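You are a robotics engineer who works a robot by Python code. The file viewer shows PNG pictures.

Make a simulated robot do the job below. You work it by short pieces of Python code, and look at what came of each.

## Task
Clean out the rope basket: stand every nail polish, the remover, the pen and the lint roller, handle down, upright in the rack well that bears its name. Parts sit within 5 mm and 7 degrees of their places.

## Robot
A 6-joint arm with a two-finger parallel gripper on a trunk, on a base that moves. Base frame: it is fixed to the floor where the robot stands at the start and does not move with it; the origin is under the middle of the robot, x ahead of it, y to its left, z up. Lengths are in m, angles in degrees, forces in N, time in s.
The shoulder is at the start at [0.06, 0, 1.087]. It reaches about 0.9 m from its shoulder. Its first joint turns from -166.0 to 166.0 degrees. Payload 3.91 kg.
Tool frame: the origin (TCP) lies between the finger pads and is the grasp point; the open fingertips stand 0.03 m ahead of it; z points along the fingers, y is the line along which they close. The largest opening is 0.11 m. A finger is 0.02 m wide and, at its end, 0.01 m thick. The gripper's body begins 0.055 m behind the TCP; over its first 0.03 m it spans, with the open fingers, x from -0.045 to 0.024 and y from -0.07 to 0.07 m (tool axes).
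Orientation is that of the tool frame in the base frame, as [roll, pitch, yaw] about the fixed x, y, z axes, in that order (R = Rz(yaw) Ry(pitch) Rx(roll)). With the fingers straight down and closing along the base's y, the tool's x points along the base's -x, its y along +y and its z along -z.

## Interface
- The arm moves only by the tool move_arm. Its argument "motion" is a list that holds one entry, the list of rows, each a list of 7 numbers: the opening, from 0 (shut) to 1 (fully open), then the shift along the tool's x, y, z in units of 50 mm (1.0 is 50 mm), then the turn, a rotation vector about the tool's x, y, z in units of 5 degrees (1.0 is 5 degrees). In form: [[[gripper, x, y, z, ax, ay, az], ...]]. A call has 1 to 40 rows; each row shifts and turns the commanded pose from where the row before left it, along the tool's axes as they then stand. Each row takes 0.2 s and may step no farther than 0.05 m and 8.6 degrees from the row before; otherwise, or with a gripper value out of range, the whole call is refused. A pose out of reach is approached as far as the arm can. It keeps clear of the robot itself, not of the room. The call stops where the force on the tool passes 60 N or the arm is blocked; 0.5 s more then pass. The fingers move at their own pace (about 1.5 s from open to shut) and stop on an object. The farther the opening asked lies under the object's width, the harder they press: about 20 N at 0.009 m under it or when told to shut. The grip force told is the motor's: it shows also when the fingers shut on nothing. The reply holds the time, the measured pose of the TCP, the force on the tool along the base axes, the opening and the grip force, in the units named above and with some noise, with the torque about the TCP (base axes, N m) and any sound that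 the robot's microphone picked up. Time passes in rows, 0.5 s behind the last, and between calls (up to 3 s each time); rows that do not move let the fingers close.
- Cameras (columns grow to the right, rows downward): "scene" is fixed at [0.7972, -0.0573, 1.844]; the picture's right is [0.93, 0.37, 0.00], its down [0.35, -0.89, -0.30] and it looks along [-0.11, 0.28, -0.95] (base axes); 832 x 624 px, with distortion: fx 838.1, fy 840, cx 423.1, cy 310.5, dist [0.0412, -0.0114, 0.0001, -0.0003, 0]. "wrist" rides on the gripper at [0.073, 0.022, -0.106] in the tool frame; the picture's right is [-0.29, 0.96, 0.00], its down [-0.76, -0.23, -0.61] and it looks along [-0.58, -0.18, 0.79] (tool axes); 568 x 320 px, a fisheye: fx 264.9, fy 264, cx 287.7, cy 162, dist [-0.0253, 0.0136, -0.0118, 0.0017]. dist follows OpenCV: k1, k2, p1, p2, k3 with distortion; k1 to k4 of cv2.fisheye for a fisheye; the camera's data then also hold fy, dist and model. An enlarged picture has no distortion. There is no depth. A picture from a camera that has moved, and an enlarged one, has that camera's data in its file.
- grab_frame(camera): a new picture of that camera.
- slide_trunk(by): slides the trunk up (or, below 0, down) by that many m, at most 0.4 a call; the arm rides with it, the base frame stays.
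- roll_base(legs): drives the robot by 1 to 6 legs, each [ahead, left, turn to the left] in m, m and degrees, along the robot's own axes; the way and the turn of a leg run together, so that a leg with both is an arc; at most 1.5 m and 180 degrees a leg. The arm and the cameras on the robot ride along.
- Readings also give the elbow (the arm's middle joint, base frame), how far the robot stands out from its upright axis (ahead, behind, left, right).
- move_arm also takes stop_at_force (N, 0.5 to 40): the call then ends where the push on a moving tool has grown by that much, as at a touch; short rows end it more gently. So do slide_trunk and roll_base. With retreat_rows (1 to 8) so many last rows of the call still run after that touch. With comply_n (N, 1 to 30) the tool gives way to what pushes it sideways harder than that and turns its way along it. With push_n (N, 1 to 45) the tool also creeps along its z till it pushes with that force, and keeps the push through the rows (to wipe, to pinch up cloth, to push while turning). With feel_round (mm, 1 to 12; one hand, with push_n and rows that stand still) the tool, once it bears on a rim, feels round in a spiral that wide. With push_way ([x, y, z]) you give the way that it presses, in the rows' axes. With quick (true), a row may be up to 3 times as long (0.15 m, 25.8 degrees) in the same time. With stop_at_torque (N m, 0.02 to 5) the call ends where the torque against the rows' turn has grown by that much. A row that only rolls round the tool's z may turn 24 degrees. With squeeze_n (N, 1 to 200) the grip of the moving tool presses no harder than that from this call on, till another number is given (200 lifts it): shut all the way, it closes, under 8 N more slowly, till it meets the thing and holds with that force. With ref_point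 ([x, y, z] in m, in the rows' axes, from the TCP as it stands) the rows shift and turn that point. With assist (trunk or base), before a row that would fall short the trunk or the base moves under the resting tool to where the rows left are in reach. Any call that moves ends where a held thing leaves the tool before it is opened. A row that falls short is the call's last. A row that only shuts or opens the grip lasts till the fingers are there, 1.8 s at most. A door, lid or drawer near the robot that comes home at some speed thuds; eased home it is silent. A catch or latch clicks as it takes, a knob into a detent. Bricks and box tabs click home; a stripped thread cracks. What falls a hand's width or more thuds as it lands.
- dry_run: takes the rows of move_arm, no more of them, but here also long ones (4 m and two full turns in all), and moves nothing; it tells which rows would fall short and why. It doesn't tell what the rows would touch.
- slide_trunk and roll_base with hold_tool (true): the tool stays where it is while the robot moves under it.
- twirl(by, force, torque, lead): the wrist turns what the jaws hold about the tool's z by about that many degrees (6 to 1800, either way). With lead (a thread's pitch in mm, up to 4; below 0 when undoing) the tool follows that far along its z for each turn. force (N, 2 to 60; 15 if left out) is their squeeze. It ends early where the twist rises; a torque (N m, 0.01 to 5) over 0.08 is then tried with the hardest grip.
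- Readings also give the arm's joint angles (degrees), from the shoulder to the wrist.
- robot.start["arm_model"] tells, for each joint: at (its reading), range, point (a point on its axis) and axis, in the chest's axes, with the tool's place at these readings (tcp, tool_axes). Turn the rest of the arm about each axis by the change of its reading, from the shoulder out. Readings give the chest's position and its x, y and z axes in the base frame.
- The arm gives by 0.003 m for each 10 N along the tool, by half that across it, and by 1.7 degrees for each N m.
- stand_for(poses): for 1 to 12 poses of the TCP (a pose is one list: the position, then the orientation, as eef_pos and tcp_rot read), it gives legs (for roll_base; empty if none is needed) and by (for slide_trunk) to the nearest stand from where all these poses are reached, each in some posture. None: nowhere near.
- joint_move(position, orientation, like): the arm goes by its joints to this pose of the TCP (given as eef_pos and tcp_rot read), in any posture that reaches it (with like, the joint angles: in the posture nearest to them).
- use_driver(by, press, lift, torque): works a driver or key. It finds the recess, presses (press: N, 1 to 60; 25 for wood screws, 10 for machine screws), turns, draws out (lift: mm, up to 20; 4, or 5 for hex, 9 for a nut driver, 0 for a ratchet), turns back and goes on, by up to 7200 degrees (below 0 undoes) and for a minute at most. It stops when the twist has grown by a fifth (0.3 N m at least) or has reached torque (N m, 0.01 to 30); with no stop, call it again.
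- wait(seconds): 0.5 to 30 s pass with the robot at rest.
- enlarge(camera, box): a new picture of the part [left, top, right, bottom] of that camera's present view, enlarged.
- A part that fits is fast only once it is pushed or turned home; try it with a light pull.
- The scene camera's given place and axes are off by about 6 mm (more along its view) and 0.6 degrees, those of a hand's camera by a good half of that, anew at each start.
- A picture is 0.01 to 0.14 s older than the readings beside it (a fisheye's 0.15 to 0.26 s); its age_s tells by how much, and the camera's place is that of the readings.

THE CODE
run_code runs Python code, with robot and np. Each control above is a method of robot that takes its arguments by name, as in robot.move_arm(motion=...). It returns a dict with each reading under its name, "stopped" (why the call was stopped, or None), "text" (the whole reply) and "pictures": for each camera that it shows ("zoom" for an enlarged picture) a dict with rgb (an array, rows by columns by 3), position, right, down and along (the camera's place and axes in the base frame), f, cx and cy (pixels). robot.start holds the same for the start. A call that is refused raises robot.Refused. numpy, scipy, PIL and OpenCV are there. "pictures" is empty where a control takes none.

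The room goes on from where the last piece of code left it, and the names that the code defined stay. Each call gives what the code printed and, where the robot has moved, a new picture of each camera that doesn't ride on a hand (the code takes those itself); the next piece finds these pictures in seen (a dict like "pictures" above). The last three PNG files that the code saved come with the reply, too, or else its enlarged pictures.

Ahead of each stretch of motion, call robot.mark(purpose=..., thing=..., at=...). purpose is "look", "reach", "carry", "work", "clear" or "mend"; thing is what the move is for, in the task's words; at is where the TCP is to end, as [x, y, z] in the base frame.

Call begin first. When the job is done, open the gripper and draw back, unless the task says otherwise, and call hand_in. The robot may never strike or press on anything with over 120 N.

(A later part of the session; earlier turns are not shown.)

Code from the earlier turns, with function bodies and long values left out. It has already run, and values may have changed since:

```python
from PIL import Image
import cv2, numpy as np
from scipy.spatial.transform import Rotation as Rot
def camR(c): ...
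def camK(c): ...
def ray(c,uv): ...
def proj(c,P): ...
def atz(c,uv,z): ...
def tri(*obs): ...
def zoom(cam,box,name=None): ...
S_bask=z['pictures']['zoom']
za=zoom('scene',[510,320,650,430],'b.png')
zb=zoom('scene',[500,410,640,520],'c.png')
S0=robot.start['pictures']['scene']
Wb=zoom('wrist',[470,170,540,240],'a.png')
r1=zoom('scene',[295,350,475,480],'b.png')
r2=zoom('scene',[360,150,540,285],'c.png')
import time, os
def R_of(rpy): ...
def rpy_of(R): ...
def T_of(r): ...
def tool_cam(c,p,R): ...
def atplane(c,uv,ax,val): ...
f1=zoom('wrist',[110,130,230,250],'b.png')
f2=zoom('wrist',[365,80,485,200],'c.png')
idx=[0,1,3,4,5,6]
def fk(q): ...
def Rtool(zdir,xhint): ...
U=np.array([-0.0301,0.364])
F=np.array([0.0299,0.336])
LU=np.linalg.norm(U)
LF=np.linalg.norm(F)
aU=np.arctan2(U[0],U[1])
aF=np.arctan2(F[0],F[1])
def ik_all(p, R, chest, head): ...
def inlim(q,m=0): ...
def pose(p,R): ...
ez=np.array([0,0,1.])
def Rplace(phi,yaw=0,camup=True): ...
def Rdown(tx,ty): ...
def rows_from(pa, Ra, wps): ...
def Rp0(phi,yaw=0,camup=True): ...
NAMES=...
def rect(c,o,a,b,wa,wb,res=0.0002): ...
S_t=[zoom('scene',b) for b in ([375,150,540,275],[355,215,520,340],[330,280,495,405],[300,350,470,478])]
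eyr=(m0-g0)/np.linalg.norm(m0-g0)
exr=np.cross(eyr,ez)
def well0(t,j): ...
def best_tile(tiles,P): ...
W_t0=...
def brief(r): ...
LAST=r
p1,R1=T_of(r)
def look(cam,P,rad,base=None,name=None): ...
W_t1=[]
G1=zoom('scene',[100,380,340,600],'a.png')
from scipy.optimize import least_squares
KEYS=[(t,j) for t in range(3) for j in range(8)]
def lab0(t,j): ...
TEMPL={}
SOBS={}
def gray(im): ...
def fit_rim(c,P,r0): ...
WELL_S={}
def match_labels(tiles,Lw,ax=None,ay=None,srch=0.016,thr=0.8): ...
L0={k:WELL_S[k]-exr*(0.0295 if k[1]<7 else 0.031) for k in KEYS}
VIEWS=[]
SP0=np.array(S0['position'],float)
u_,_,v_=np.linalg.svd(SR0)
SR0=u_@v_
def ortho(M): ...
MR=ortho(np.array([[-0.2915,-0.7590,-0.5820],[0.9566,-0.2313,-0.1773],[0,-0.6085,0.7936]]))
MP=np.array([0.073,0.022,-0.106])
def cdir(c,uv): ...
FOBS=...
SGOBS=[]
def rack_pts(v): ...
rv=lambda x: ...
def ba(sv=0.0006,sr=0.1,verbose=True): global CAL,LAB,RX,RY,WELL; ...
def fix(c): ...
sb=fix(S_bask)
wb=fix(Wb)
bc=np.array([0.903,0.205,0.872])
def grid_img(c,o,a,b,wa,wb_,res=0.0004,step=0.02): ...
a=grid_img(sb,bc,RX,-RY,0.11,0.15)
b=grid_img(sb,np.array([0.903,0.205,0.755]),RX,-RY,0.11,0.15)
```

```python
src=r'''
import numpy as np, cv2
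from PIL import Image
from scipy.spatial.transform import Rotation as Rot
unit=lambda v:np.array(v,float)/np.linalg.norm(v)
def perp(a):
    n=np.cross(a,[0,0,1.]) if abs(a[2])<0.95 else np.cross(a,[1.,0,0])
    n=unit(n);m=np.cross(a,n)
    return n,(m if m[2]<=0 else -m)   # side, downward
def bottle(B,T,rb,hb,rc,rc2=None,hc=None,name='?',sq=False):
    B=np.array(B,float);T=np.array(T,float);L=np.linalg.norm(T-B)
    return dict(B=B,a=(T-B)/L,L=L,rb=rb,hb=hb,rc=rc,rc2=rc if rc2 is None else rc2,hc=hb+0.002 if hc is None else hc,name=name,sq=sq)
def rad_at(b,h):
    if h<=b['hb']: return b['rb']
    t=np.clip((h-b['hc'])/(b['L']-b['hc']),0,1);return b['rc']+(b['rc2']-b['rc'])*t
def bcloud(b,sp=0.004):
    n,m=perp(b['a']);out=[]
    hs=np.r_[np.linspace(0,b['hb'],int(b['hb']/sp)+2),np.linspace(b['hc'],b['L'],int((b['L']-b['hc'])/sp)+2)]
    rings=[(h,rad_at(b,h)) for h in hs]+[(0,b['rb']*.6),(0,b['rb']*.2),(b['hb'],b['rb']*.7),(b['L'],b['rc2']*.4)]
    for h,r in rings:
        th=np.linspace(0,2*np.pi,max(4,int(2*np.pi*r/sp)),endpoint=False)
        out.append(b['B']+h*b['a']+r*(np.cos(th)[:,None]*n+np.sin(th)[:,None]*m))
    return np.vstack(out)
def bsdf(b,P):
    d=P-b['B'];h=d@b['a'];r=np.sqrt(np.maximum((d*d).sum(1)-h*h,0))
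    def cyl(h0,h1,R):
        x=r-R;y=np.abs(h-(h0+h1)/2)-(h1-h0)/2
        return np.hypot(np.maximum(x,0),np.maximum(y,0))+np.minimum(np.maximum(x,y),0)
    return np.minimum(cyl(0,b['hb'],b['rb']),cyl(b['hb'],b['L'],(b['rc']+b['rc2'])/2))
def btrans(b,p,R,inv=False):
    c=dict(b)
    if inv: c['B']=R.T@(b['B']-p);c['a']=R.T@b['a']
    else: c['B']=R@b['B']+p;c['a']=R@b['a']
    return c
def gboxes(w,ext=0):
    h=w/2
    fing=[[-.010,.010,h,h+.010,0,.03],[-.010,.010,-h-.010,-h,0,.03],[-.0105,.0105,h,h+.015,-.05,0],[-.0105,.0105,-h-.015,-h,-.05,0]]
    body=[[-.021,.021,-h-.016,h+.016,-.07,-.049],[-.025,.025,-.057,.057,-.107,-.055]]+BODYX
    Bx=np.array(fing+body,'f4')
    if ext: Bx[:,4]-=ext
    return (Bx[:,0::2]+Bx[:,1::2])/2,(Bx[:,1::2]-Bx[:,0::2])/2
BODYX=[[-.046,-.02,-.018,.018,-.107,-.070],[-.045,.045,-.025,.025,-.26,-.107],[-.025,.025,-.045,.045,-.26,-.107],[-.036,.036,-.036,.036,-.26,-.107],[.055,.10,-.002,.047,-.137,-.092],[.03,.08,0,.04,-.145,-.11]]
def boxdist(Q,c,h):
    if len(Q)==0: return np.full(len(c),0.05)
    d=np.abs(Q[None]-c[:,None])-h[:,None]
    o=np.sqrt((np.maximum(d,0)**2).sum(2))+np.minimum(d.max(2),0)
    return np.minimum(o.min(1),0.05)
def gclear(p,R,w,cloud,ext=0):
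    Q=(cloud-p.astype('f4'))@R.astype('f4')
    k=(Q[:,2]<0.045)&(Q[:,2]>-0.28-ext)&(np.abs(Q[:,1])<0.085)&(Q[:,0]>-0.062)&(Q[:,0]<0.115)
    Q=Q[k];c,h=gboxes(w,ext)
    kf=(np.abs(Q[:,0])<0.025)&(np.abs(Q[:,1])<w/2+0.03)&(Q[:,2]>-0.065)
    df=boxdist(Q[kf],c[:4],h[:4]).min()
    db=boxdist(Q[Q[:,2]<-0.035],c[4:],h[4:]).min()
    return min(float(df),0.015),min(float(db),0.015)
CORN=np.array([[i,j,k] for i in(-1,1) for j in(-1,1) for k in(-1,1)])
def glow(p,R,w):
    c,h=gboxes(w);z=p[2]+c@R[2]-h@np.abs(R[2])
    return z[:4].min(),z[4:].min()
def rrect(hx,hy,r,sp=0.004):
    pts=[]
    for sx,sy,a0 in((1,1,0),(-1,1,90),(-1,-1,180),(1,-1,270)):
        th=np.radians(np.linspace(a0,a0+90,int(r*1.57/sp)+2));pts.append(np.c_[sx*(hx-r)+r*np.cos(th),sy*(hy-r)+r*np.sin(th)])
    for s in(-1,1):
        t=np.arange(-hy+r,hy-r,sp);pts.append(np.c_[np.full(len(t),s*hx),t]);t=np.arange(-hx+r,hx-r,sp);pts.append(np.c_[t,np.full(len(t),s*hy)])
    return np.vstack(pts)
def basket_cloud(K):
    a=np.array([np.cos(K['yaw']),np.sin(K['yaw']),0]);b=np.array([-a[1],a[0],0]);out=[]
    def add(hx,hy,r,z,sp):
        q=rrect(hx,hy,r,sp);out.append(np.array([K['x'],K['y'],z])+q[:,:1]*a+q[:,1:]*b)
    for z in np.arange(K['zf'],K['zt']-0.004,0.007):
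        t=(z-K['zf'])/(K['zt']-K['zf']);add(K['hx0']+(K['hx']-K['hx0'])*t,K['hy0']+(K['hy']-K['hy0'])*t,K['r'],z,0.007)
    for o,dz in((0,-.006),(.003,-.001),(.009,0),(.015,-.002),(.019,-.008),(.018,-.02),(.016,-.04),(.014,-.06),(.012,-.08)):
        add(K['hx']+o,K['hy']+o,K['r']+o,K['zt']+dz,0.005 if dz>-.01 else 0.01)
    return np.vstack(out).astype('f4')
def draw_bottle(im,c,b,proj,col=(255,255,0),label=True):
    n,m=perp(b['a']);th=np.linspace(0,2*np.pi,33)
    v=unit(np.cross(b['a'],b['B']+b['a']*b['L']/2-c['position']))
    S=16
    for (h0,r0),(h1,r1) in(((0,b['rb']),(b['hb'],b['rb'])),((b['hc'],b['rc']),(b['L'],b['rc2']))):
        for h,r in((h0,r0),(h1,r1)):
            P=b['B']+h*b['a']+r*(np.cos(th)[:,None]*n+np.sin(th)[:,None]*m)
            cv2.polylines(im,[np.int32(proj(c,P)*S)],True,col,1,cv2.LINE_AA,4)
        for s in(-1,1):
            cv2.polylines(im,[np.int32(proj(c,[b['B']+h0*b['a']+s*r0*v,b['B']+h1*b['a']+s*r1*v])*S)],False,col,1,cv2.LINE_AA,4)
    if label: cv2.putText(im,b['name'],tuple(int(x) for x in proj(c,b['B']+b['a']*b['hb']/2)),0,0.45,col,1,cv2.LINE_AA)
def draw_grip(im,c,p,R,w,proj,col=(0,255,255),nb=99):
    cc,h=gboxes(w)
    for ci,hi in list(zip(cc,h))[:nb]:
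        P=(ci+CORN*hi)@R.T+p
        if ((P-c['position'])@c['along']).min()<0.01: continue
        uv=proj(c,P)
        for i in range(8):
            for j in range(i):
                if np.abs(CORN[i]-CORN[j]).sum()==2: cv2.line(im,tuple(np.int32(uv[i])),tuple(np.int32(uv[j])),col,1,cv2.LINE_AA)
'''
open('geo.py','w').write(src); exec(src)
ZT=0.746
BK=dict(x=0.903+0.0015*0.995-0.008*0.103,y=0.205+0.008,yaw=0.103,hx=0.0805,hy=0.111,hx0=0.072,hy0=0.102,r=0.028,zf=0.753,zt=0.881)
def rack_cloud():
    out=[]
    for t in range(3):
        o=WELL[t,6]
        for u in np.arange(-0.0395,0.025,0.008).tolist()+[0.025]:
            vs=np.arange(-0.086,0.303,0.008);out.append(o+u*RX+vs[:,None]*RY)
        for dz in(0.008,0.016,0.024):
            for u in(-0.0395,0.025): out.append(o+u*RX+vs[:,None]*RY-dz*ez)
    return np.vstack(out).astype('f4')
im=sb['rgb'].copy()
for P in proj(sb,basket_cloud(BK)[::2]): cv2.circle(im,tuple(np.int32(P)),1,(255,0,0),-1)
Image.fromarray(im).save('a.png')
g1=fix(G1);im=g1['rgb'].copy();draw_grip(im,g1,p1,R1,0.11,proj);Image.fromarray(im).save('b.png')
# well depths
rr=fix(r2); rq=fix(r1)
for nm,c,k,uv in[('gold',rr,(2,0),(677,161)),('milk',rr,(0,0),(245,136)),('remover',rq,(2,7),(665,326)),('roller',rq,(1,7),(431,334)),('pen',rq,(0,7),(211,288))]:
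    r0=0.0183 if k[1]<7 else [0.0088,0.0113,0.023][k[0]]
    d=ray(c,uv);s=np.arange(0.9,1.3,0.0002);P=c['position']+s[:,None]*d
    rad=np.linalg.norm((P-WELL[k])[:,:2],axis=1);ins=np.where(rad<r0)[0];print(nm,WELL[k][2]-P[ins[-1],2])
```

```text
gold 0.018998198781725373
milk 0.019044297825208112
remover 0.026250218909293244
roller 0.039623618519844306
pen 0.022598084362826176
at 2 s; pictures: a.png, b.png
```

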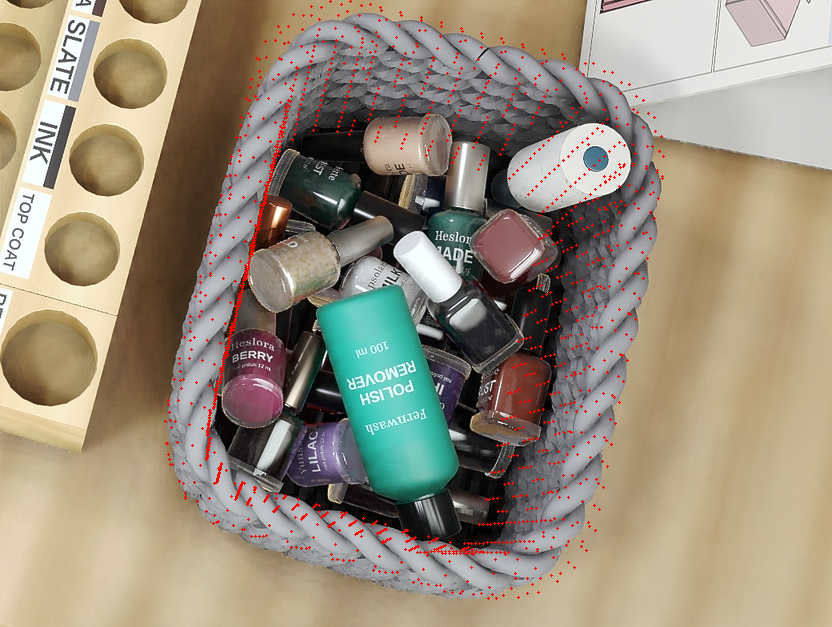

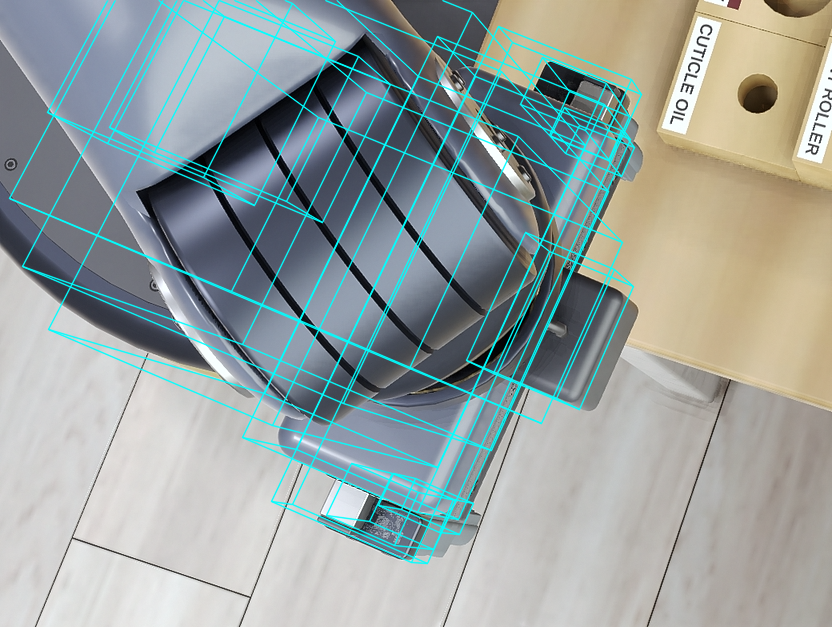

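```python
src=r'''
CHEST=np.array([0.2240,0.1860,1.087]);HEAD=-0.35
def RH(): return Rot.from_euler('z',HEAD,degrees=True).as_matrix()
def Rz(t): c,s=np.cos(t),np.sin(t);return np.array([[c,-s,0],[s,c,0],[0,0,1.]])
def Ry(t): c,s=np.cos(t),np.sin(t);return np.array([[c,0,s],[0,1.,0],[-s,0,c]])
def ik(p,R):
    Rh=Rz(np.radians(HEAD));pc=Rh.T@(p-CHEST);Rc=Rh.T@R
    wv=pc-0.205*Rc[:,2]-np.array([0.0595,0,0]);r=np.hypot(wv[0],wv[1]);d=np.hypot(r,wv[2])
    c=(d*d-LU*LU-LF*LF)/(2*LU*LF)
    if abs(c)>1: return None
    g=np.arccos(c);q4=g-(aF-aU);q2=np.arctan2(r,wv[2])-np.arctan2(LF*np.sin(g),LU+LF*np.cos(g))-aU
    yaw=np.arctan2(wv[1],wv[0]);M=(Rz(yaw)@Ry(q2+q4)).T@Rc
    return np.degrees([-yaw,q2,q4,np.arctan2(M[1,2],M[0,2]),np.arccos(np.clip(M[2,2],-1,1)),np.arctan2(M[2,1],-M[2,0])])
def fkw(q):
    q=np.radians(q);A=Rz(np.radians(HEAD)-q[0]);S=CHEST+Rz(np.radians(HEAD))@np.array([0.0595,0,0])
    E=S+A@Ry(q[1])@np.array([U[0],0,U[1]]);Bq=A@Ry(q[1]+q[2]);Wc=E+Bq@np.array([F[0],0,F[1]])
    R=Bq@Rz(q[3])@Ry(q[4])@Rz(q[5]);return Wc+0.205*R[:,2],R,Wc,E
def wdist(p,R):
    wv=p-0.205*R[:,2]-CHEST-np.array([0.0595,0,0]);return np.hypot(wv[0],wv[1])
def qok(q,p=None,R=None):
    if q is None: return False
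    if not(abs(q[0])<120 and q[1]<112 and 5<q[2]<146 and abs(q[3])<150 and 14<q[4]<110 and abs(q[5])<165): return False
    return p is None or wdist(p,R)>0.215
def near(cloud,P,r): return cloud[np.linalg.norm(cloud-np.array(P,'f4'),axis=1)<r]
DEPTH=lambda k:0.019 if k[1]<7 else [0.0226,0.0396,0.026][k[0]]
KEY={NAMES[t][j]:(t,j) for t,j in KEYS}
PLACED={}
def sheet_cloud():
    u,v=np.meshgrid(np.linspace(0,1,30),np.linspace(0,1,30));A,Bs,C=SHEET
    return (A+u[...,None]*(Bs-A)+v[...,None]*(C-A)).reshape(-1,3).astype('f4')
def static_cloud(extra=()):
    return np.vstack([basket_cloud(BK),rack_cloud(),sheet_cloud()]+[bcloud(b) for b in PLACED.values()]+[bcloud(b) for b in extra]).astype('f4')
def upright_pose(bt,base,yaw,lean=0):
    # bt: bottle in tool axes; yaw: heading of tool z; lean: top leans away from the hand by that much
    a=bt['a'];z=np.array([0,0,1.]);h=z-a*a[2]
    h=unit(h) if np.linalg.norm(h)>0.15 else unit(np.array([1.,0,0])-a*a[0])
    hw=np.array([np.cos(yaw),np.sin(yaw),0]);aw=ez*np.cos(lean)+hw*np.sin(lean);hw=hw*np.cos(lean)-ez*np.sin(lean)
    R=np.array([hw,np.cross(aw,hw),aw]).T@np.array([h,np.cross(a,h),a])
    return np.array(base)-R@bt['B'],R
def place_opts(bt,key,wrel,env,qref=None,deltas=(0.001,0.005,0.009),step=7.5,need=0.004):
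    W=WELL[key];env=near(env,W+ez*0.05,0.33);out=[]
    for yaw in np.radians(np.arange(-180,180,step)):
        for dl in deltas:
            p,R=upright_pose(bt,W+ez*(dl-DEPTH(key)),yaw);q=ik(p,R)
            if not qok(q,p,R) or not qok(ik(p+ez*0.06,R),p+ez*0.06,R): break
            lf,lb=glow(p,R,wrel)
            if lb<ZT+0.008: continue
            df,db=gclear(p,R,wrel,env,0.03)
            if df<need*0.6 or db<need: continue
            sc=min(df,0.006)*1000+min(db,0.010)*700-dl*500-(0 if qref is None else np.abs(q-qref).max()*0.02)-max(0,0.24-wdist(p,R))*60-max(0,abs(q[3])-130)*0.05-max(0,25-q[4])*0.1
            out.append(dict(p=p,R=R,q=q,df=df,db=db,dl=dl,yaw=np.degrees(yaw),sc=sc))
            if df>=0.005 and db>=0.008: break
    return sorted(out,key=lambda o:-o['sc'])
def grasp_pose(b,h,psi,phi,side,s):
    n,m=perp(b['a']);nn=m*np.cos(np.radians(psi))+n*np.sin(np.radians(psi));ph=np.radians(phi)
    z=-b['a']*np.cos(ph)+nn*np.sin(ph);x=side*(-b['a']*np.sin(ph)-nn*np.cos(ph))   # side +1: camera toward the base (down when upright)
    return b['B']+h*b['a']-s*z,np.array([x,np.cross(z,x),z]).T
def grasp_cands(b,others,hs,psis,phis,s=0.021,gap=0.004,sides=(1,-1),minf=-0.002,minb=0.003,maxtilt=55,zfloor=None,env=None):
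    C=b['B']+b['a']*b['L']/2;zfloor=BK['zf'] if zfloor is None else zfloor
    st=near(static_cloud() if env is None else env,C,0.36)
    oc=near(np.vstack([bcloud(o) for o in others]).astype('f4'),C,0.2) if others else np.zeros((0,3),'f4')
    out=[]
    for psi in psis:
      for phi in phis:
        for side in sides:
          for h in hs:
            p,R=grasp_pose(b,h,psi,phi,side,s)
            tilt=np.degrees(np.arccos(-R[2,2]))
            if tilt>maxtilt: break
            q=ik(p,R)
            if not qok(q) or not qok(ik(p-R[:,2]*0.09,R)): continue
            # widest part of the bottle that lies between the fingers
            hh=np.clip(h+np.array([-0.011,0,0.011]),0,b['L']);r=max(rad_at(b,x) for x in hh);w=2*r+2*gap
            lf,lb=glow(p,R,w)
            if lf<zfloor+0.001 or lb<ZT+0.008: continue
            f1_,b1=gclear(p,R,w,st,0.08)
            if b1<minb or f1_<0.001: continue
            f2_,b2=gclear(p,R,w,oc,0.08)
            if b2<minb or f2_<minf: continue
            out.append(dict(p=p,R=R,q=q,h=h,psi=psi,phi=phi,side=side,s=s,w=w,r=r,tilt=tilt,fs=f1_,fo=f2_,db=min(b1,b2),
              sc=min(f1_,0.005)*600+min(f2_,0.004)*1200+min(b1,b2,0.009)*700-tilt*0.03))
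    return sorted(out,key=lambda o:-o['sc'])
def gstr(g): return 'h%.0f psi%.0f phi%.0f side%d tilt%.0f w%.0f fs%.1f fo%.1f db%.1f q%s sc%.1f'%(g['h']*1e3,g['psi'],g['phi'],g['side'],g['tilt'],g['w']*1e3,g['fs']*1e3,g['fo']*1e3,g['db']*1e3,np.round(g['q']).astype(int).tolist(),g['sc'])
def pstr(o): return 'yaw%.0f dl%.0f df%.1f db%.1f wd%.2f q%s sc%.1f'%(o['yaw'],o['dl']*1e3,o['df']*1e3,o['db']*1e3,wdist(o['p'],o['R']),np.round(o['q']).astype(int).tolist(),o['sc'])
def plan_direct(b,others,name,cands,nmax=60,show=5):
    env=static_cloud(others);cache={};res=[]
    for g in cands:
        k=(round(g['h'],4),g['phi'],g['side'])
        if k not in cache:
            if len(cache)>=nmax: continue
            cache[k]=place_opts(btrans(b,g['p'],g['R'],True),KEY[name],g['w']-0.001,env,step=10)
        if not cache[k]: continue
        o=max(cache[k],key=lambda o:o['sc']-np.abs(o['q']-g['q']).max()*0.02)
        res.append((g['sc']+o['sc']-np.abs(o['q']-g['q']).max()*0.02-np.abs(g['q']-ik(*CMD)).max()*0.012,g,o))
    res.sort(key=lambda x:-x[0])
    for s,g,o in res[:show]: print('%.1f'%s,gstr(g),'||',pstr(o))
    if not res: print('no direct plan of',len(cands))
    return res
'''
open('plan.py','w').write(src); exec(src)
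print('sheet', tri((fix(S0),(650,320)),(fix(Wb),(345,262))) )
SHEET=(np.array([0.96,0.385,0.75]),np.array([0.885,0.78,0.75]),np.array([1.14,0.40,1.03]))
CMD=(p1.copy(),R1.copy()); print(ik(*CMD), fkw(ik(*CMD))[0])
rem=bottle(atz(sb,(358,302),0.833),atz(sb,(436,535),0.825),0.021,0.095,0.012,name='REMOVER',hc=0.1); print(rem)
im=sb['rgb'].copy();draw_bottle(im,sb,rem,proj)
rol=bottle(atz(sb,(490,192),0.775),np.array([0.9584,0.2941,0.896]),0.009,0.05,0.0165,hc=0.052,name='ROLLER');draw_bottle(im,sb,rol,proj)
Image.fromarray(im).save('a.png')
t=time.time();cs=grasp_cands(rem,[rol],[0.06,0.07,0.08],[-10,0,10],[60,70,80,90],s=0.018);res=plan_direct(rem,[rol],'REMOVER',cs);print(time.time()-t)
```

```text
sheet (array([0.9483, 0.3555, 0.8358]), [0.8, 0.8])
[ 31.2707  20.8637  89.1058  -0.0553  70.1159 -31.3018] [ 0.6298 -0.0278  1.09  ]
{'B': array([0.8826, 0.2056, 0.833 ]), 'a': array([ 0.6144, -0.7859, -0.0699]), 'L': np.float64(0.11447151148245), 'rb': 0.021, 'hb': 0.095, 'rc': 0.012, 'rc2': 0.012, 'hc': 0.1, 'name': 'REMOVER', 'sq': False}
22.6 h60 psi0 phi90 side-1 tilt4 w50 fs15.0 fo15.0 db15.0 q[3, 76, 36, 3, 71, -133] sc14.0 || yaw30 dl1 df15.0 db15.0 wd0.33 q[32, 75, 103, 118, 89, 2] sc12.5
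22.5 h70 psi0 phi90 side-1 tilt4 w50 fs13.2 fo15.0 db14.9 q[4, 77, 33, 3, 72, -133] sc14.0 || yaw30 dl1 df15.0 db15.0 wd0.33 q[32, 73, 104, 118, 89, 3] sc12.5
22.5 h60 psi10 phi90 side-1 tilt11 w50 fs15.0 fo15.0 db9.0 q[1, 83, 21, -3, 86, -129] sc13.8 || yaw30 dl1 df15.0 db15.0 wd0.33 q[32, 75, 103, 118, 89, 2] sc12.5
22.3 h80 psi0 phi90 side-1 tilt4 w50 fs4.6 fo15.0 db12.5 q[4, 79, 30, 3, 74, -134] sc13.7 || yaw-40 dl1 df15.0 db12.8 wd0.31 q[-16, 72, 108, -125, 89, -1] sc12.5
22.2 h60 psi0 phi80 side-1 tilt14 w50 fs14.6 fo15.0 db10.5 q[6, 83, 23, 10, 84, -136] sc13.7 || yaw-40 dl1 df15.0 db14.4 wd0.31 q[-15, 68, 109, -125, 78, -2] sc12.5
0.18631577491760254
at 2 s; pictures: a.png
```

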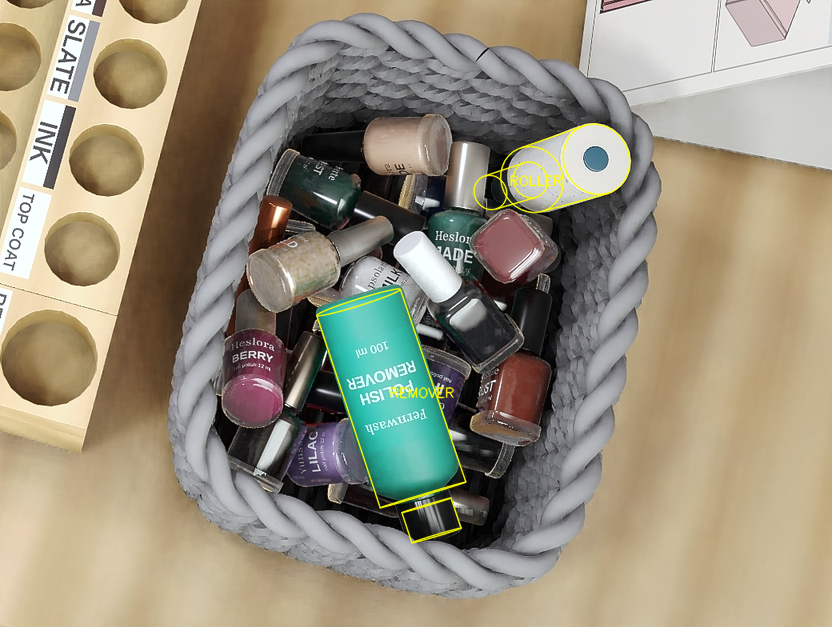

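```python
src=r'''
from scipy.ndimage import gaussian_filter1d
def rang(Ra,Rb): return np.degrees(np.arccos(np.clip((np.trace(Ra.T@Rb)-1)/2,-1,1)))
def lerp_pose(A,B,t):
    return A[0]+(B[0]-A[0])*t, A[1]@Rot.from_rotvec(Rot.from_matrix(A[1].T@B[1]).as_rotvec()*t).as_matrix()
def dense(keys):
    # keys: [(p,R),(p,R,'l'|'j'|'m'),...]; 'm': joint blend of the turn, straight line of the TCP
    Q=[ik(*keys[0][:2])]
    for A,Bk in zip(keys[:-1],keys[1:]):
        qa,qb=ik(*A[:2]),ik(*Bk[:2]);assert qb is not None,'no ik'
        n=int(max(np.linalg.norm(A[0]-Bk[0])/0.004,np.abs(qa-qb).max()/0.8,2))
        for t in np.linspace(0,1,n+1)[1:]:
            if Bk[2]=='j': q=qa+(qb-qa)*t
            elif Bk[2]=='m': q=ik(A[0]+(Bk[0]-A[0])*t,fkw(qa+(qb-qa)*t)[1])
            else: q=ik(*lerp_pose(A,Bk,t))
            assert q is not None,'no ik on way'
            Q.append(q)
    return np.array(Q)
def arcl(Q):
    Ps=[fkw(q)[:2] for q in Q]
    ds=[max(np.linalg.norm(a[0]-b[0])/0.046,rang(a[1],b[1])/8.0,np.abs(qa-qb).max()/11,1e-6) for a,b,qa,qb in zip(Ps[:-1],Ps[1:],Q[:-1],Q[1:])]
    return np.r_[0,np.cumsum(ds)]
def path(keys,smooth=0.45,speed=1.0):
    Q=dense(keys);s=arcl(Q);n=max(8,int(s[-1]/0.05));su=np.linspace(0,s[-1],n)
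    Q=np.array([np.interp(su,s,Q[:,i]) for i in range(6)]).T
    if smooth and len(keys)>2:
        sg=smooth/(su[1]-su[0]);k=min(n-1,int(4*sg)+1)
        Qp=np.vstack([2*Q[0]-Q[k:0:-1],Q,2*Q[-1]-Q[-2:-k-2:-1]]);Qs=gaussian_filter1d(Qp,sg,axis=0,mode='nearest')[k:k+n];Qs[0]=Q[0];Qs[-1]=Q[-1];Q=Qs
    s=arcl(Q);N=1
    while True:
        v=np.minimum(1,np.minimum((np.arange(N)+1)*0.4,(N-np.arange(N))*0.35))*speed
        if v.sum()>=s[-1]: break
        N+=1
    st=np.cumsum(v)/v.sum()*s[-1];Qr=np.array([np.interp(st,s,Q[:,i]) for i in range(6)]).T
    W=[fkw(q)[:2] for q in Qr];W[-1]=(keys[-1][0].copy(),keys[-1][1].copy())
    return W,Q
def check(Q,w,env,bt=None,every=4,verbose=True):
    worst=[1,1,1,1];at=[0]*4;bad=0
    for i in list(range(0,len(Q),every))+[len(Q)-1]:
        q=Q[i];p,R,Wc,E=fkw(q);e=near(env,p,0.36);df,db=gclear(p,R,w,e);lf,lb=glow(p,R,w);db=min(db,lb-ZT)
        do=0.015
        if bt is not None:
            e2=near(e,p,0.14)
            if len(e2): do=min(do,float(bsdf(btrans(bt,p,R),e2).min()))
        d=env-Wc;u=unit(E-Wc);t=np.clip(d@u,0,0.34);da=float(np.linalg.norm(d-t[:,None]*u,axis=1).min())-0.058;da=min(da,Wc[2]-0.058-ZT)
        for k,v in enumerate((df,db,do,da)):
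            if v<worst[k]: worst[k]=v;at[k]=i/len(Q)
        if not(abs(q[3])<160 and 8<q[4]<113 and abs(q[5])<170 and 3<q[2]<150 and wdist(p,R)>0.205): bad+=1
    if verbose: print('clear finger %.1f@%.2f body %.1f@%.2f held %.1f@%.2f arm %.1f@%.2f'%tuple(x for k in range(4) for x in(worst[k]*1e3,at[k])),'badq',bad)
    return worst,bad
GRIP=1.0
def run(W,grip=None,dry=False,pre=(),**kw):
    global CMD,LAST,GRIP
    g=[GRIP]*len(W) if grip is None else([grip]*len(W) if np.isscalar(grip) else list(grip))
    wp=[(CMD[0],CMD[1],x) for x in pre]+[(p,R,gi) for (p,R),gi in zip(W,g)]
    if dry:
        r=robot.dry_run(motion=[rows_from(*CMD,wp[:40])]);print('dry',len(wp),r['text']);return r
    while wp:
        part,wp=wp[:40],wp[40:]
        r=robot.move_arm(motion=[rows_from(*CMD,part)],**kw);LAST=r;GRIP=part[-1][2];brief(r)
        pm,Rm=T_of(r);e=np.linalg.norm(pm-part[-1][0]);er=rang(Rm,part[-1][1])
        if r['stopped'] or e>0.004 or er>1.5:
            print('   !! off by %.1f mm %.1f deg'%(e*1e3,er));CMD=(pm,Rm);return r
        CMD=(part[-1][0].copy(),part[-1][1].copy())
    return r
def wrist():
    return robot.grab_frame(camera='wrist')['pictures']['wrist']
def tool_from_cam(c):
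    pos,R=c['raw'] if c.get('fixed') else(np.array(c['position']),camR(c))
    Rt=ortho(R)@MR.T;return pos-Rt@MP,Rt
def report(c):
    pt,Rt=tool_from_cam(c);pm,Rm=T_of(LAST)
    print('cam-cmd',np.round((pt-CMD[0])*1e3,1),np.round(np.degrees(Rot.from_matrix(Rt@CMD[1].T).as_rotvec()),2),'read-cmd',np.round((pm-CMD[0])*1e3,1),np.round(np.degrees(Rot.from_matrix(Rm@CMD[1].T).as_rotvec()),2))
'''
open('mot.py','w').write(src); exec(src)
g=res[1][1]; hov=(g['p']-g['R'][:,2]*0.10,g['R'])
Wp,Q=path([CMD,hov+('m',)]);check(Q,0.11,static_cloud([rol,rem]));run(Wp,0.55,dry=True)
robot.mark(purpose='reach',thing='remover',at=g['p'].tolist())
run(Wp,0.55); w2=wrist(); report(w2); Image.fromarray(w2['rgb']).resize((1136,640)).save('a.png')
```

```text
clear finger 15.0@0.00 body 15.0@0.00 held 15.0@0.00 arm 213.8@1.00 badq 0
dry 18 every row is in reach
t 6.9 stop: None | p [0.9284, 0.1438, 0.9492] rot [-179.9, 4.2, -52.2] F [0.1, -0.1, -0.1] w 0.0607 gf 0.1 q [4.3, 69.7, 0.0, 30.2, 3.2, 82.7, -133.0] chest [0.2246, 0.1855, 1.0867]
    joints allow a turn about the tool's z of: [300.0, -40.0]
   !! off by 4.1 mm 0.3 deg
cam-cmd [ 1.6 -2.6 -1. ] [-0.13  0.01  0.12] read-cmd [0. 0. 0.] [0. 0. 0.]
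at 7 s; pictures: scene, a.png
```

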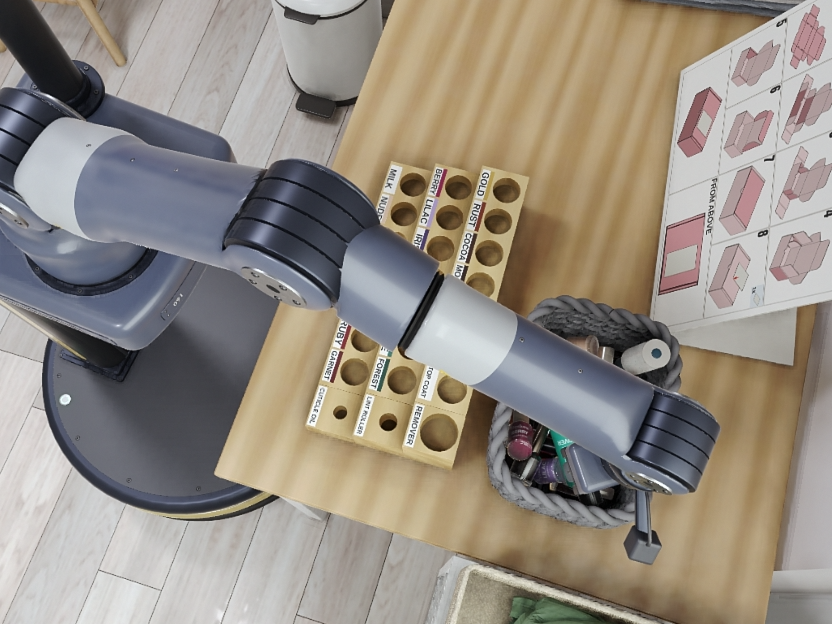

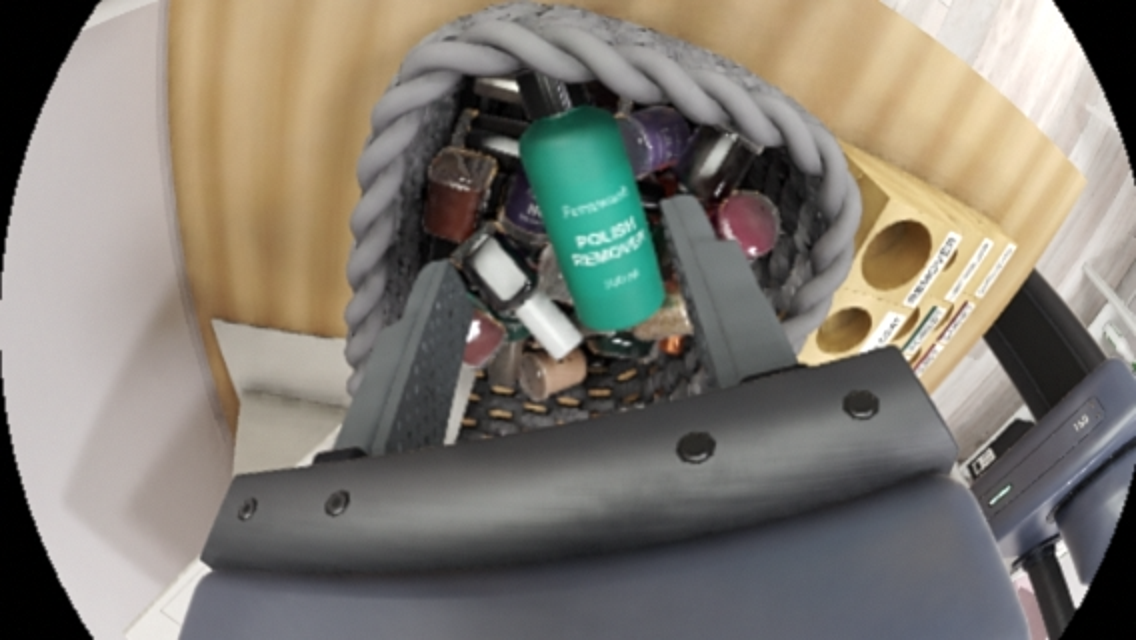

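```python
print('target',hov[0],'cam',tool_from_cam(w2)[0],'read',LAST['eef_pos'],'fk',fkw(np.array(LAST['joint angles'])[idx])[0])
def add_view(wc,keys,rad=0.05,thr=0.75):
    wf=fix(wc);tiles=[]
    for k in keys:
        uv=proj(wf,LAB[k])
        if 5<uv[0]<563 and 5<uv[1]<315 and (LAB[k]-wf['position'])@wf['along']>0.02: tiles.append(fix(look('wrist',LAB[k],rad,wf)))
    m=match_labels(tiles,LAB,RX,RY,0.008,thr)
    print([(NAMES[k[0]][k[1]],round(float(v[0]),2),np.round((v[1]-LAB[k])[:2]*1000,1).tolist()) for k,v in m.items()])
    if m: VIEWS.append(dict(pos=np.array(wc['position']),R=camR(wc),obs={k:camR(wf).T@unit(v[1]-wf['position']) for k,v in m.items()}))
    return tiles
tl=add_view(w2,[(2,7),(2,6),(1,7),(1,6)])
WA=zoom('wrist',[200,20,400,220],'a.png')
WB=zoom('wrist',[165,0,435,270],'b.png')
Gc=zoom('scene',[540,420,740,570],'c.png')
```

```text
target [0.9306 0.1441 0.9458] cam [0.93   0.1412 0.9482] read [0.9284, 0.1438, 0.9492] fk [0.9298 0.1445 0.9498]
[]
at 7 s; pictures: a.png, b.png, c.png
```

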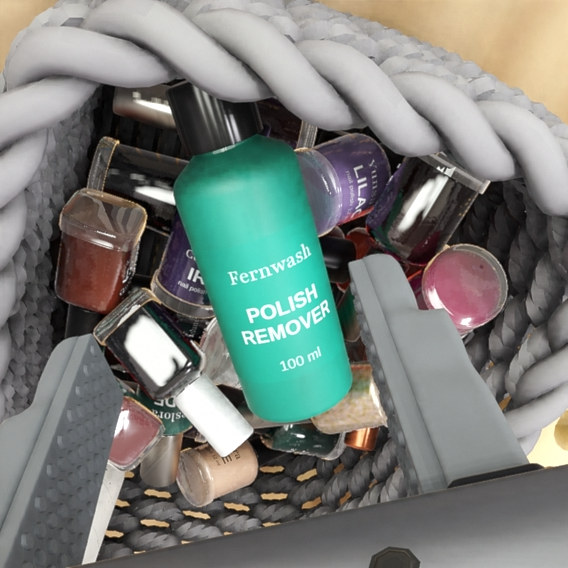

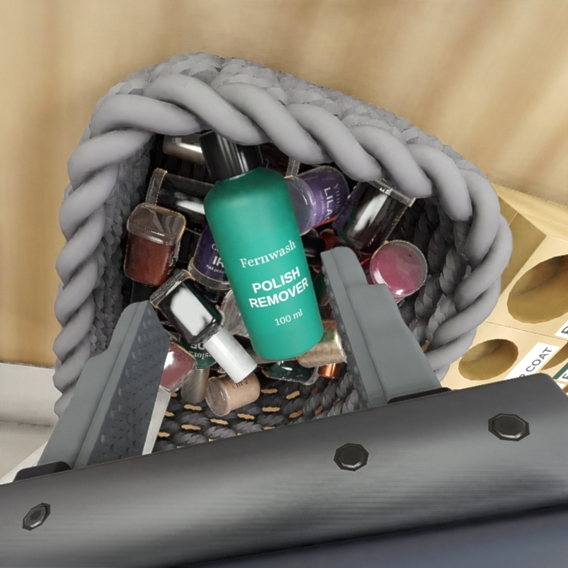

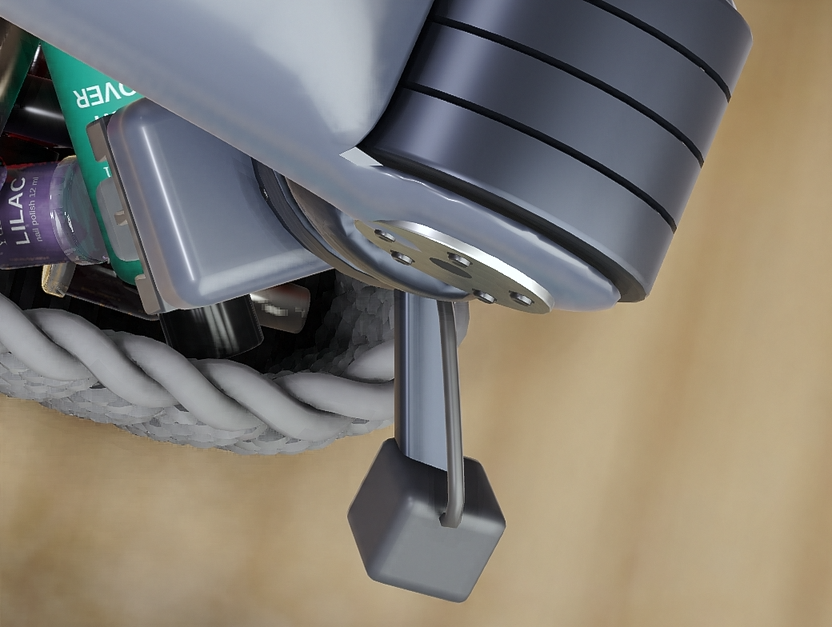

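```python
wa=fix(WA); zbf=fix(zb); zaf=fix(za)
print('100ml',tri((zbf,(402,110)),(wa,(301,358))))
print('Fernwash F',tri((zbf,(521,247)),(wa,(229,272))))
print('h',tri((zbf,(388,298)),(wa,(311,257))))
print('berry base',tri((zbf,(129,227)),(wa,(465,287))))
print('lilac L',tri((zbf,(282,388)),(wa,(361,163))))
print([c['f'] for c in tl])
ims=[rect(tl[0],LAB[2,7],-RY,-RX,0.04,0.03,0.0002),rect(fix(S_t[3]),LAB[2,7],-RY,-RX,0.04,0.03,0.0002)]
Image.fromarray(np.hstack(ims)).save('a.png'); Image.fromarray(tl[0]['rgb']).save('b.png')
```

```text
100ml (array([0.8914, 0.1758, 0.8694]), [2.1, 2.1])
Fernwash F (array([0.9238, 0.1606, 0.8569]), [2.7, 2.7])
h (array([0.9023, 0.1405, 0.8659]), [0.5, 0.5])
berry base (array([0.8491, 0.1348, 0.8621]), [1.2, 1.2])
lilac L (array([0.8911, 0.1197, 0.8335]), [2.1, 2.1])
[985.1, 1283.4, 1033.1, 1341.7]
at 7 s; pictures: a.png, b.png
```

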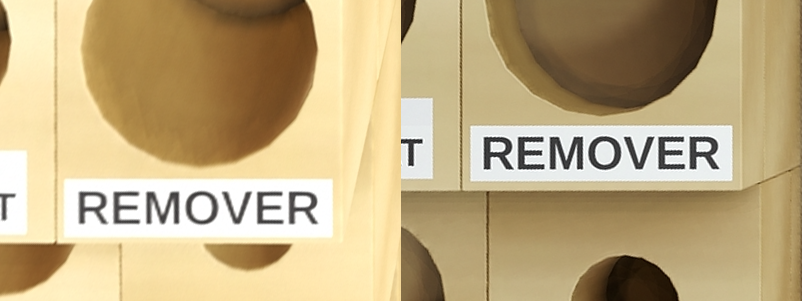

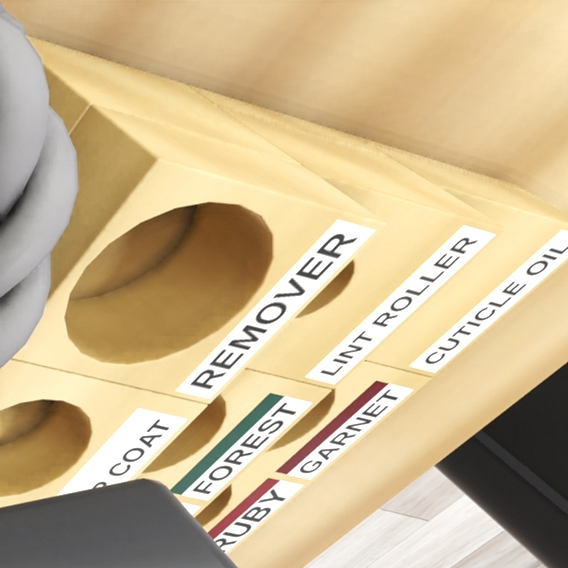

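```python
def add_view(wc,keys,rad=0.05,thr=0.75,srch=0.008):
    wf=fix(wc);tiles=[]
    for k in keys:
        uv=proj(wf,LAB[k])
        if 5<uv[0]<563 and 5<uv[1]<315 and (LAB[k]-wf['position'])@wf['along']>0.02: tiles.append(fix(look('wrist',LAB[k],rad,wf)))
    m=match_labels(tiles,LAB,RX,RY,srch,thr)
    print([(NAMES[k[0]][k[1]],round(float(v[0]),2),np.round((v[1]-LAB[k])[:2]*1000,1).tolist()) for k,v in m.items()])
    if m: VIEWS.append(dict(pos=np.array(wc['position']),R=camR(wc),obs={k:camR(wf).T@unit(v[1]-wf['position']) for k,v in m.items()},ties=[]))
    return tiles
tl=add_view(w2,[(2,7),(2,6),(1,7),(1,6),(0,7)],srch=0.016,thr=0.7)
VIEWS[0]['ties']=[(cdir(S_bask,a),cdir(Wb,b)) for a,b in[((596,158),(319,363)),((484,53),(406,273))]];VIEWS[1]['ties']=[]
VIEWS[2]['ties']=[(cdir(zb,a),cdir(WA,b)) for a,b in[((402,110),(301,358)),((521,247),(229,272)),((129,227),(465,287)),((282,388),(361,163))]]
def ba(sv=0.0013,sr=0.12,verbose=True):
    nv=len(VIEWS)
    def res(x):
        out=[x[0:3]/np.array([.004,.004,.008]),x[3:6]/np.radians(0.5),x[6:9]/0.003,x[9:12]/np.radians(0.35)]
        sp=SP0+SR0@x[0:3];sR=SR0@rv(x[3:6]);dR=rv(x[9:12])
        Wl,Lb,a,b=rack_pts(x[12:20])
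        out.append(np.cross(np.array([SOBS[k][0] for k in KEYS])@SR0@sR.T,np.array([Lb[k] for k in KEYS])-sp).ravel()/0.0003)
        for i,V in enumerate(VIEWS):
            e=x[20+6*i:26+6*i];out+= [e[:3]/V.get('sv',sv),e[3:]/np.radians(sr)]
            Rv=rv(e[3:])@V['Ro'];cp=V['pos']+e[:3]+Rv@x[6:9];cR=Rv@dR
            ks=list(V['obs']);D=np.array([V['obs'][k] for k in ks])@cR.T;Pq=np.array([Lb[k] for k in ks])-cp
            out.append(np.cross(D,Pq).ravel()/0.0003)
            for ds,dw in V['ties']: out.append([unit(np.cross(sR@ds,cR@dw))@(cp-sp)/0.0006])
        cp=MP+MR@x[6:9];cR=MR@dR
        for d,P in FOBS: out.append(np.cross(cR@d,np.array(P)-cp)/0.0006)
        for d,P,s in SGOBS: out.append(np.cross(sR@d,np.array(P)-sp)/s)
        return np.concatenate(out)
    for V in VIEWS: V['Ro']=ortho(V['R'])
    global CAL,WELL,LAB,RX,RY
    x0=np.r_[CAL,np.zeros(20+6*nv-len(CAL))][:20+6*nv]
    s=least_squares(res,x0,x_scale=0.001,loss='soft_l1',f_scale=2);x=s.x
    cov=np.linalg.inv(s.jac.T@s.jac);sd=np.sqrt(np.diag(cov))
    CAL=x.copy();WELL,LAB,RX,RY=rack_pts(x[12:20])
    if verbose:
        print('cost',s.cost,len(s.fun),'\nscene',x[:3]*1000,np.degrees(x[3:6]),'\nwrist',x[6:9]*1000,np.degrees(x[9:12]),'sd',sd[6:9]*1000,'\nrack',x[12:20],'sd',sd[12:16]*1000)
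        for i in range(max(0,nv-6),nv): print(' view',i,x[20+6*i:23+6*i]*1000,np.degrees(x[23+6*i:26+6*i]))
        cp=MP+MR@x[6:9];cR=MR@rv(x[9:12])
        print('fing',[round(float(np.linalg.norm(np.cross(cR@d,np.array(P)-cp))*1000),2) for d,P in FOBS])
    return s
FOBS+=[(cdir(WA,(93,334)),[0.01,-0.0303,0.03]),(cdir(WA,(349,263)),[0.01,0.0303,0.03])]
s=ba(); print(np.round(s.fun[12:84].reshape(-1,3)[:,:2].T,1))
```

```text
[('RUBY', 0.73, [-12.2, 0.2]), ('GARNET', 0.82, [-12.0, -0.4]), ('PEN', 0.76, [-13.5, -1.7]), ('FOREST', 0.89, [-11.4, 0.1]), ('ROLLER', 0.7, [-12.8, -1.3]), ('REMOVER', 0.77, [-12.0, -0.9])]
cost 54.41186248427813 270 
scene [-1.1723 -2.1034 12.9398] [ 0.7599  0.2616 -0.0942] 
wrist [ 3.1033 -3.7924  4.9124] [ 0.0326  0.3719 -0.1198] sd [0.4523 0.4146 0.7582] 
rack [0.6195 0.1627 0.7922 0.1029 0.0457 0.0637 0.0261 0.0547] sd [1.1747 1.1066 1.611  2.857 ]
 view 0 [0.7712 1.1612 0.4124] [ 0.0783 -0.0239 -0.0458]
 view 1 [-0.8114 -1.355   1.2349] [ 0.0102  0.039  -0.0461]
 view 2 [ 0.2552 -0.079  -1.5554] [ 0.0806 -0.0728  0.1162]
fing [0.32, 0.41, 0.11, 0.16, 0.31, 0.57]
[[-0.  -0.1 -0.  -0.  -0.  -0.1 -0.1  0.4  0.1 -0.   0.  -0.1 -0.  -0.1 -0.2  0.2  0.2  0.1  0.1 -0.  -0.  -0.2 -0.3  0.1]
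 [-0.6 -0.4 -0.   0.2  0.4  0.7  1.  -3.6 -0.5 -0.3  0.   0.3  0.5  0.8  1.1 -3.5 -0.4 -0.2  0.1  0.4  0.6  0.8  1.1 -3.4]]
at 7 s; pictures: 089_zoom.png, 090_zoom.png, 091_zoom.png
```

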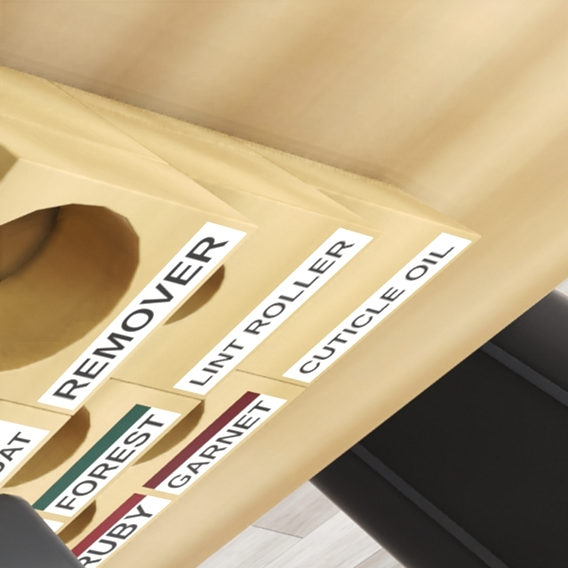

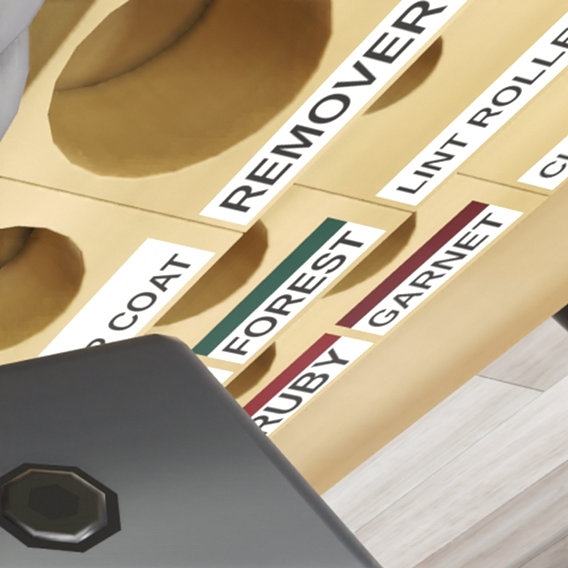

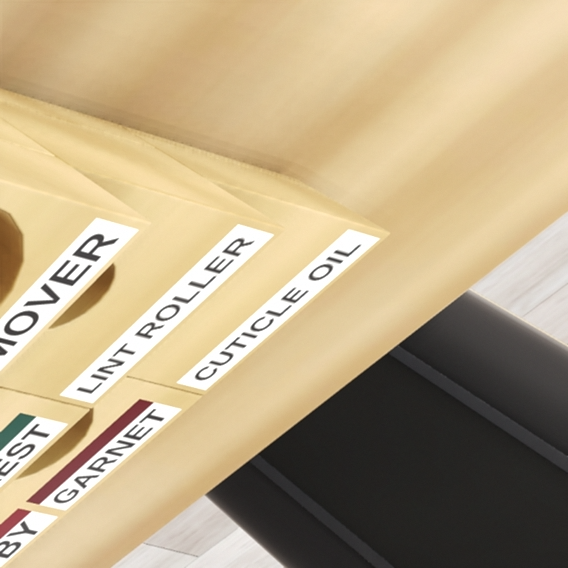

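```python
def rack_pts(v):
    x,y,z,yaw,pit,dx,dz,last=v
    a=np.array([np.cos(yaw),np.sin(yaw),0]);b=np.array([-np.sin(yaw),np.cos(yaw),0])
    Wl={k:np.array([x,y,z])+a*(dx*k[0]-(0.0015 if k[1]==7 else 0))+ez*dz*k[0]+b*(pit*(6-k[1]) if k[1]<7 else -last) for k in KEYS}
    return Wl,{k:Wl[k]-a*(0.0295 if k[1]<7 else 0.031) for k in KEYS},a,b
s=ba()
A=[]
for i in range(5):
    r=robot.wait(seconds=0.5);c=wrist();pt,Rt=tool_from_cam(c);A.append(np.r_[r['eef_pos'],pt,r['tcp_rot'],rpy_of(Rt)]);print(A[-1],r['joint angles'],r['chest position'],r['robot x, y, heading'])
A=np.array(A);print(A.mean(0),A.std(0))
```

```text
cost 13.256744688235308 270 
scene [ 0.0443 -3.5799 10.5556] [ 0.7155  0.1708 -0.0826] 
wrist [ 2.9414 -3.3863  4.9047] [ 0.1882  0.415  -0.1038] sd [0.4416 0.4093 0.7586] 
rack [0.6188 0.1631 0.7917 0.1049 0.0459 0.0639 0.0259 0.0548] sd [1.1634 1.0941 1.5384 2.8047]
 view 0 [0.4377 0.8839 0.3138] [ 0.0485 -0.0224 -0.0225]
 view 1 [-0.8891 -1.3869  0.6881] [-0.0035  0.0361 -0.0018]
 view 2 [ 0.5651  0.0137 -0.9109] [ 0.0261 -0.0516  0.0313]
fing [0.34, 0.46, 0.1, 0.16, 0.31, 0.54]
[   0.9285    0.1437    0.9491    0.93      0.1412    0.9481 -179.9       4.2     -52.2    -179.982     4.105   -52.0875] [4.3, 69.7, 0.0, 30.2, 3.2, 82.7, -133.0] [0.2247, 0.1855, 1.0867] [0.2253, 0.1866, -0.5]
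[   0.9285    0.1437    0.9491    0.93      0.1412    0.948  -179.9       4.2     -52.2    -179.9872    4.1103  -52.0882] [4.3, 69.8, 0.0, 30.2, 3.2, 82.7, -133.0] [0.2247, 0.1855, 1.0867] [0.2253, 0.1866, -0.5]
[   0.9285    0.1437    0.9491    0.93      0.1412    0.9481 -179.9       4.2     -52.2    -179.9857    4.1092  -52.086 ] [4.3, 69.7, 0.0, 30.2, 3.2, 82.7, -133.0] [0.2247, 0.1855, 1.0867] [0.2253, 0.1866, -0.5]
[   0.9285    0.1437    0.9491    0.93      0.1412    0.9481 -179.9       4.2     -52.2    -179.9857    4.1092  -52.086 ] [4.3, 69.7, 0.0, 30.2, 3.2, 82.7, -133.0] [0.2247, 0.1855, 1.0867] [0.2253, 0.1866, -0.5]
[   0.9285    0.1437    0.9491    0.93      0.1412    0.9481 -179.9       4.2     -52.2    -179.9872    4.1103  -52.0882] [4.3, 69.7, 0.0, 30.2, 3.2, 82.7, -133.0] [0.2247, 0.1855, 1.0867] [0.2253, 0.1866, -0.5]
[   0.9285    0.1437    0.9491    0.93      0.1412    0.9481 -179.9       4.2     -52.2    -179.9856    4.1088  -52.0872] [0.     0.     0.     0.     0.     0.     0.     0.     0.     0.0019 0.002  0.001 ]
at 9 s; pictures: scene
```

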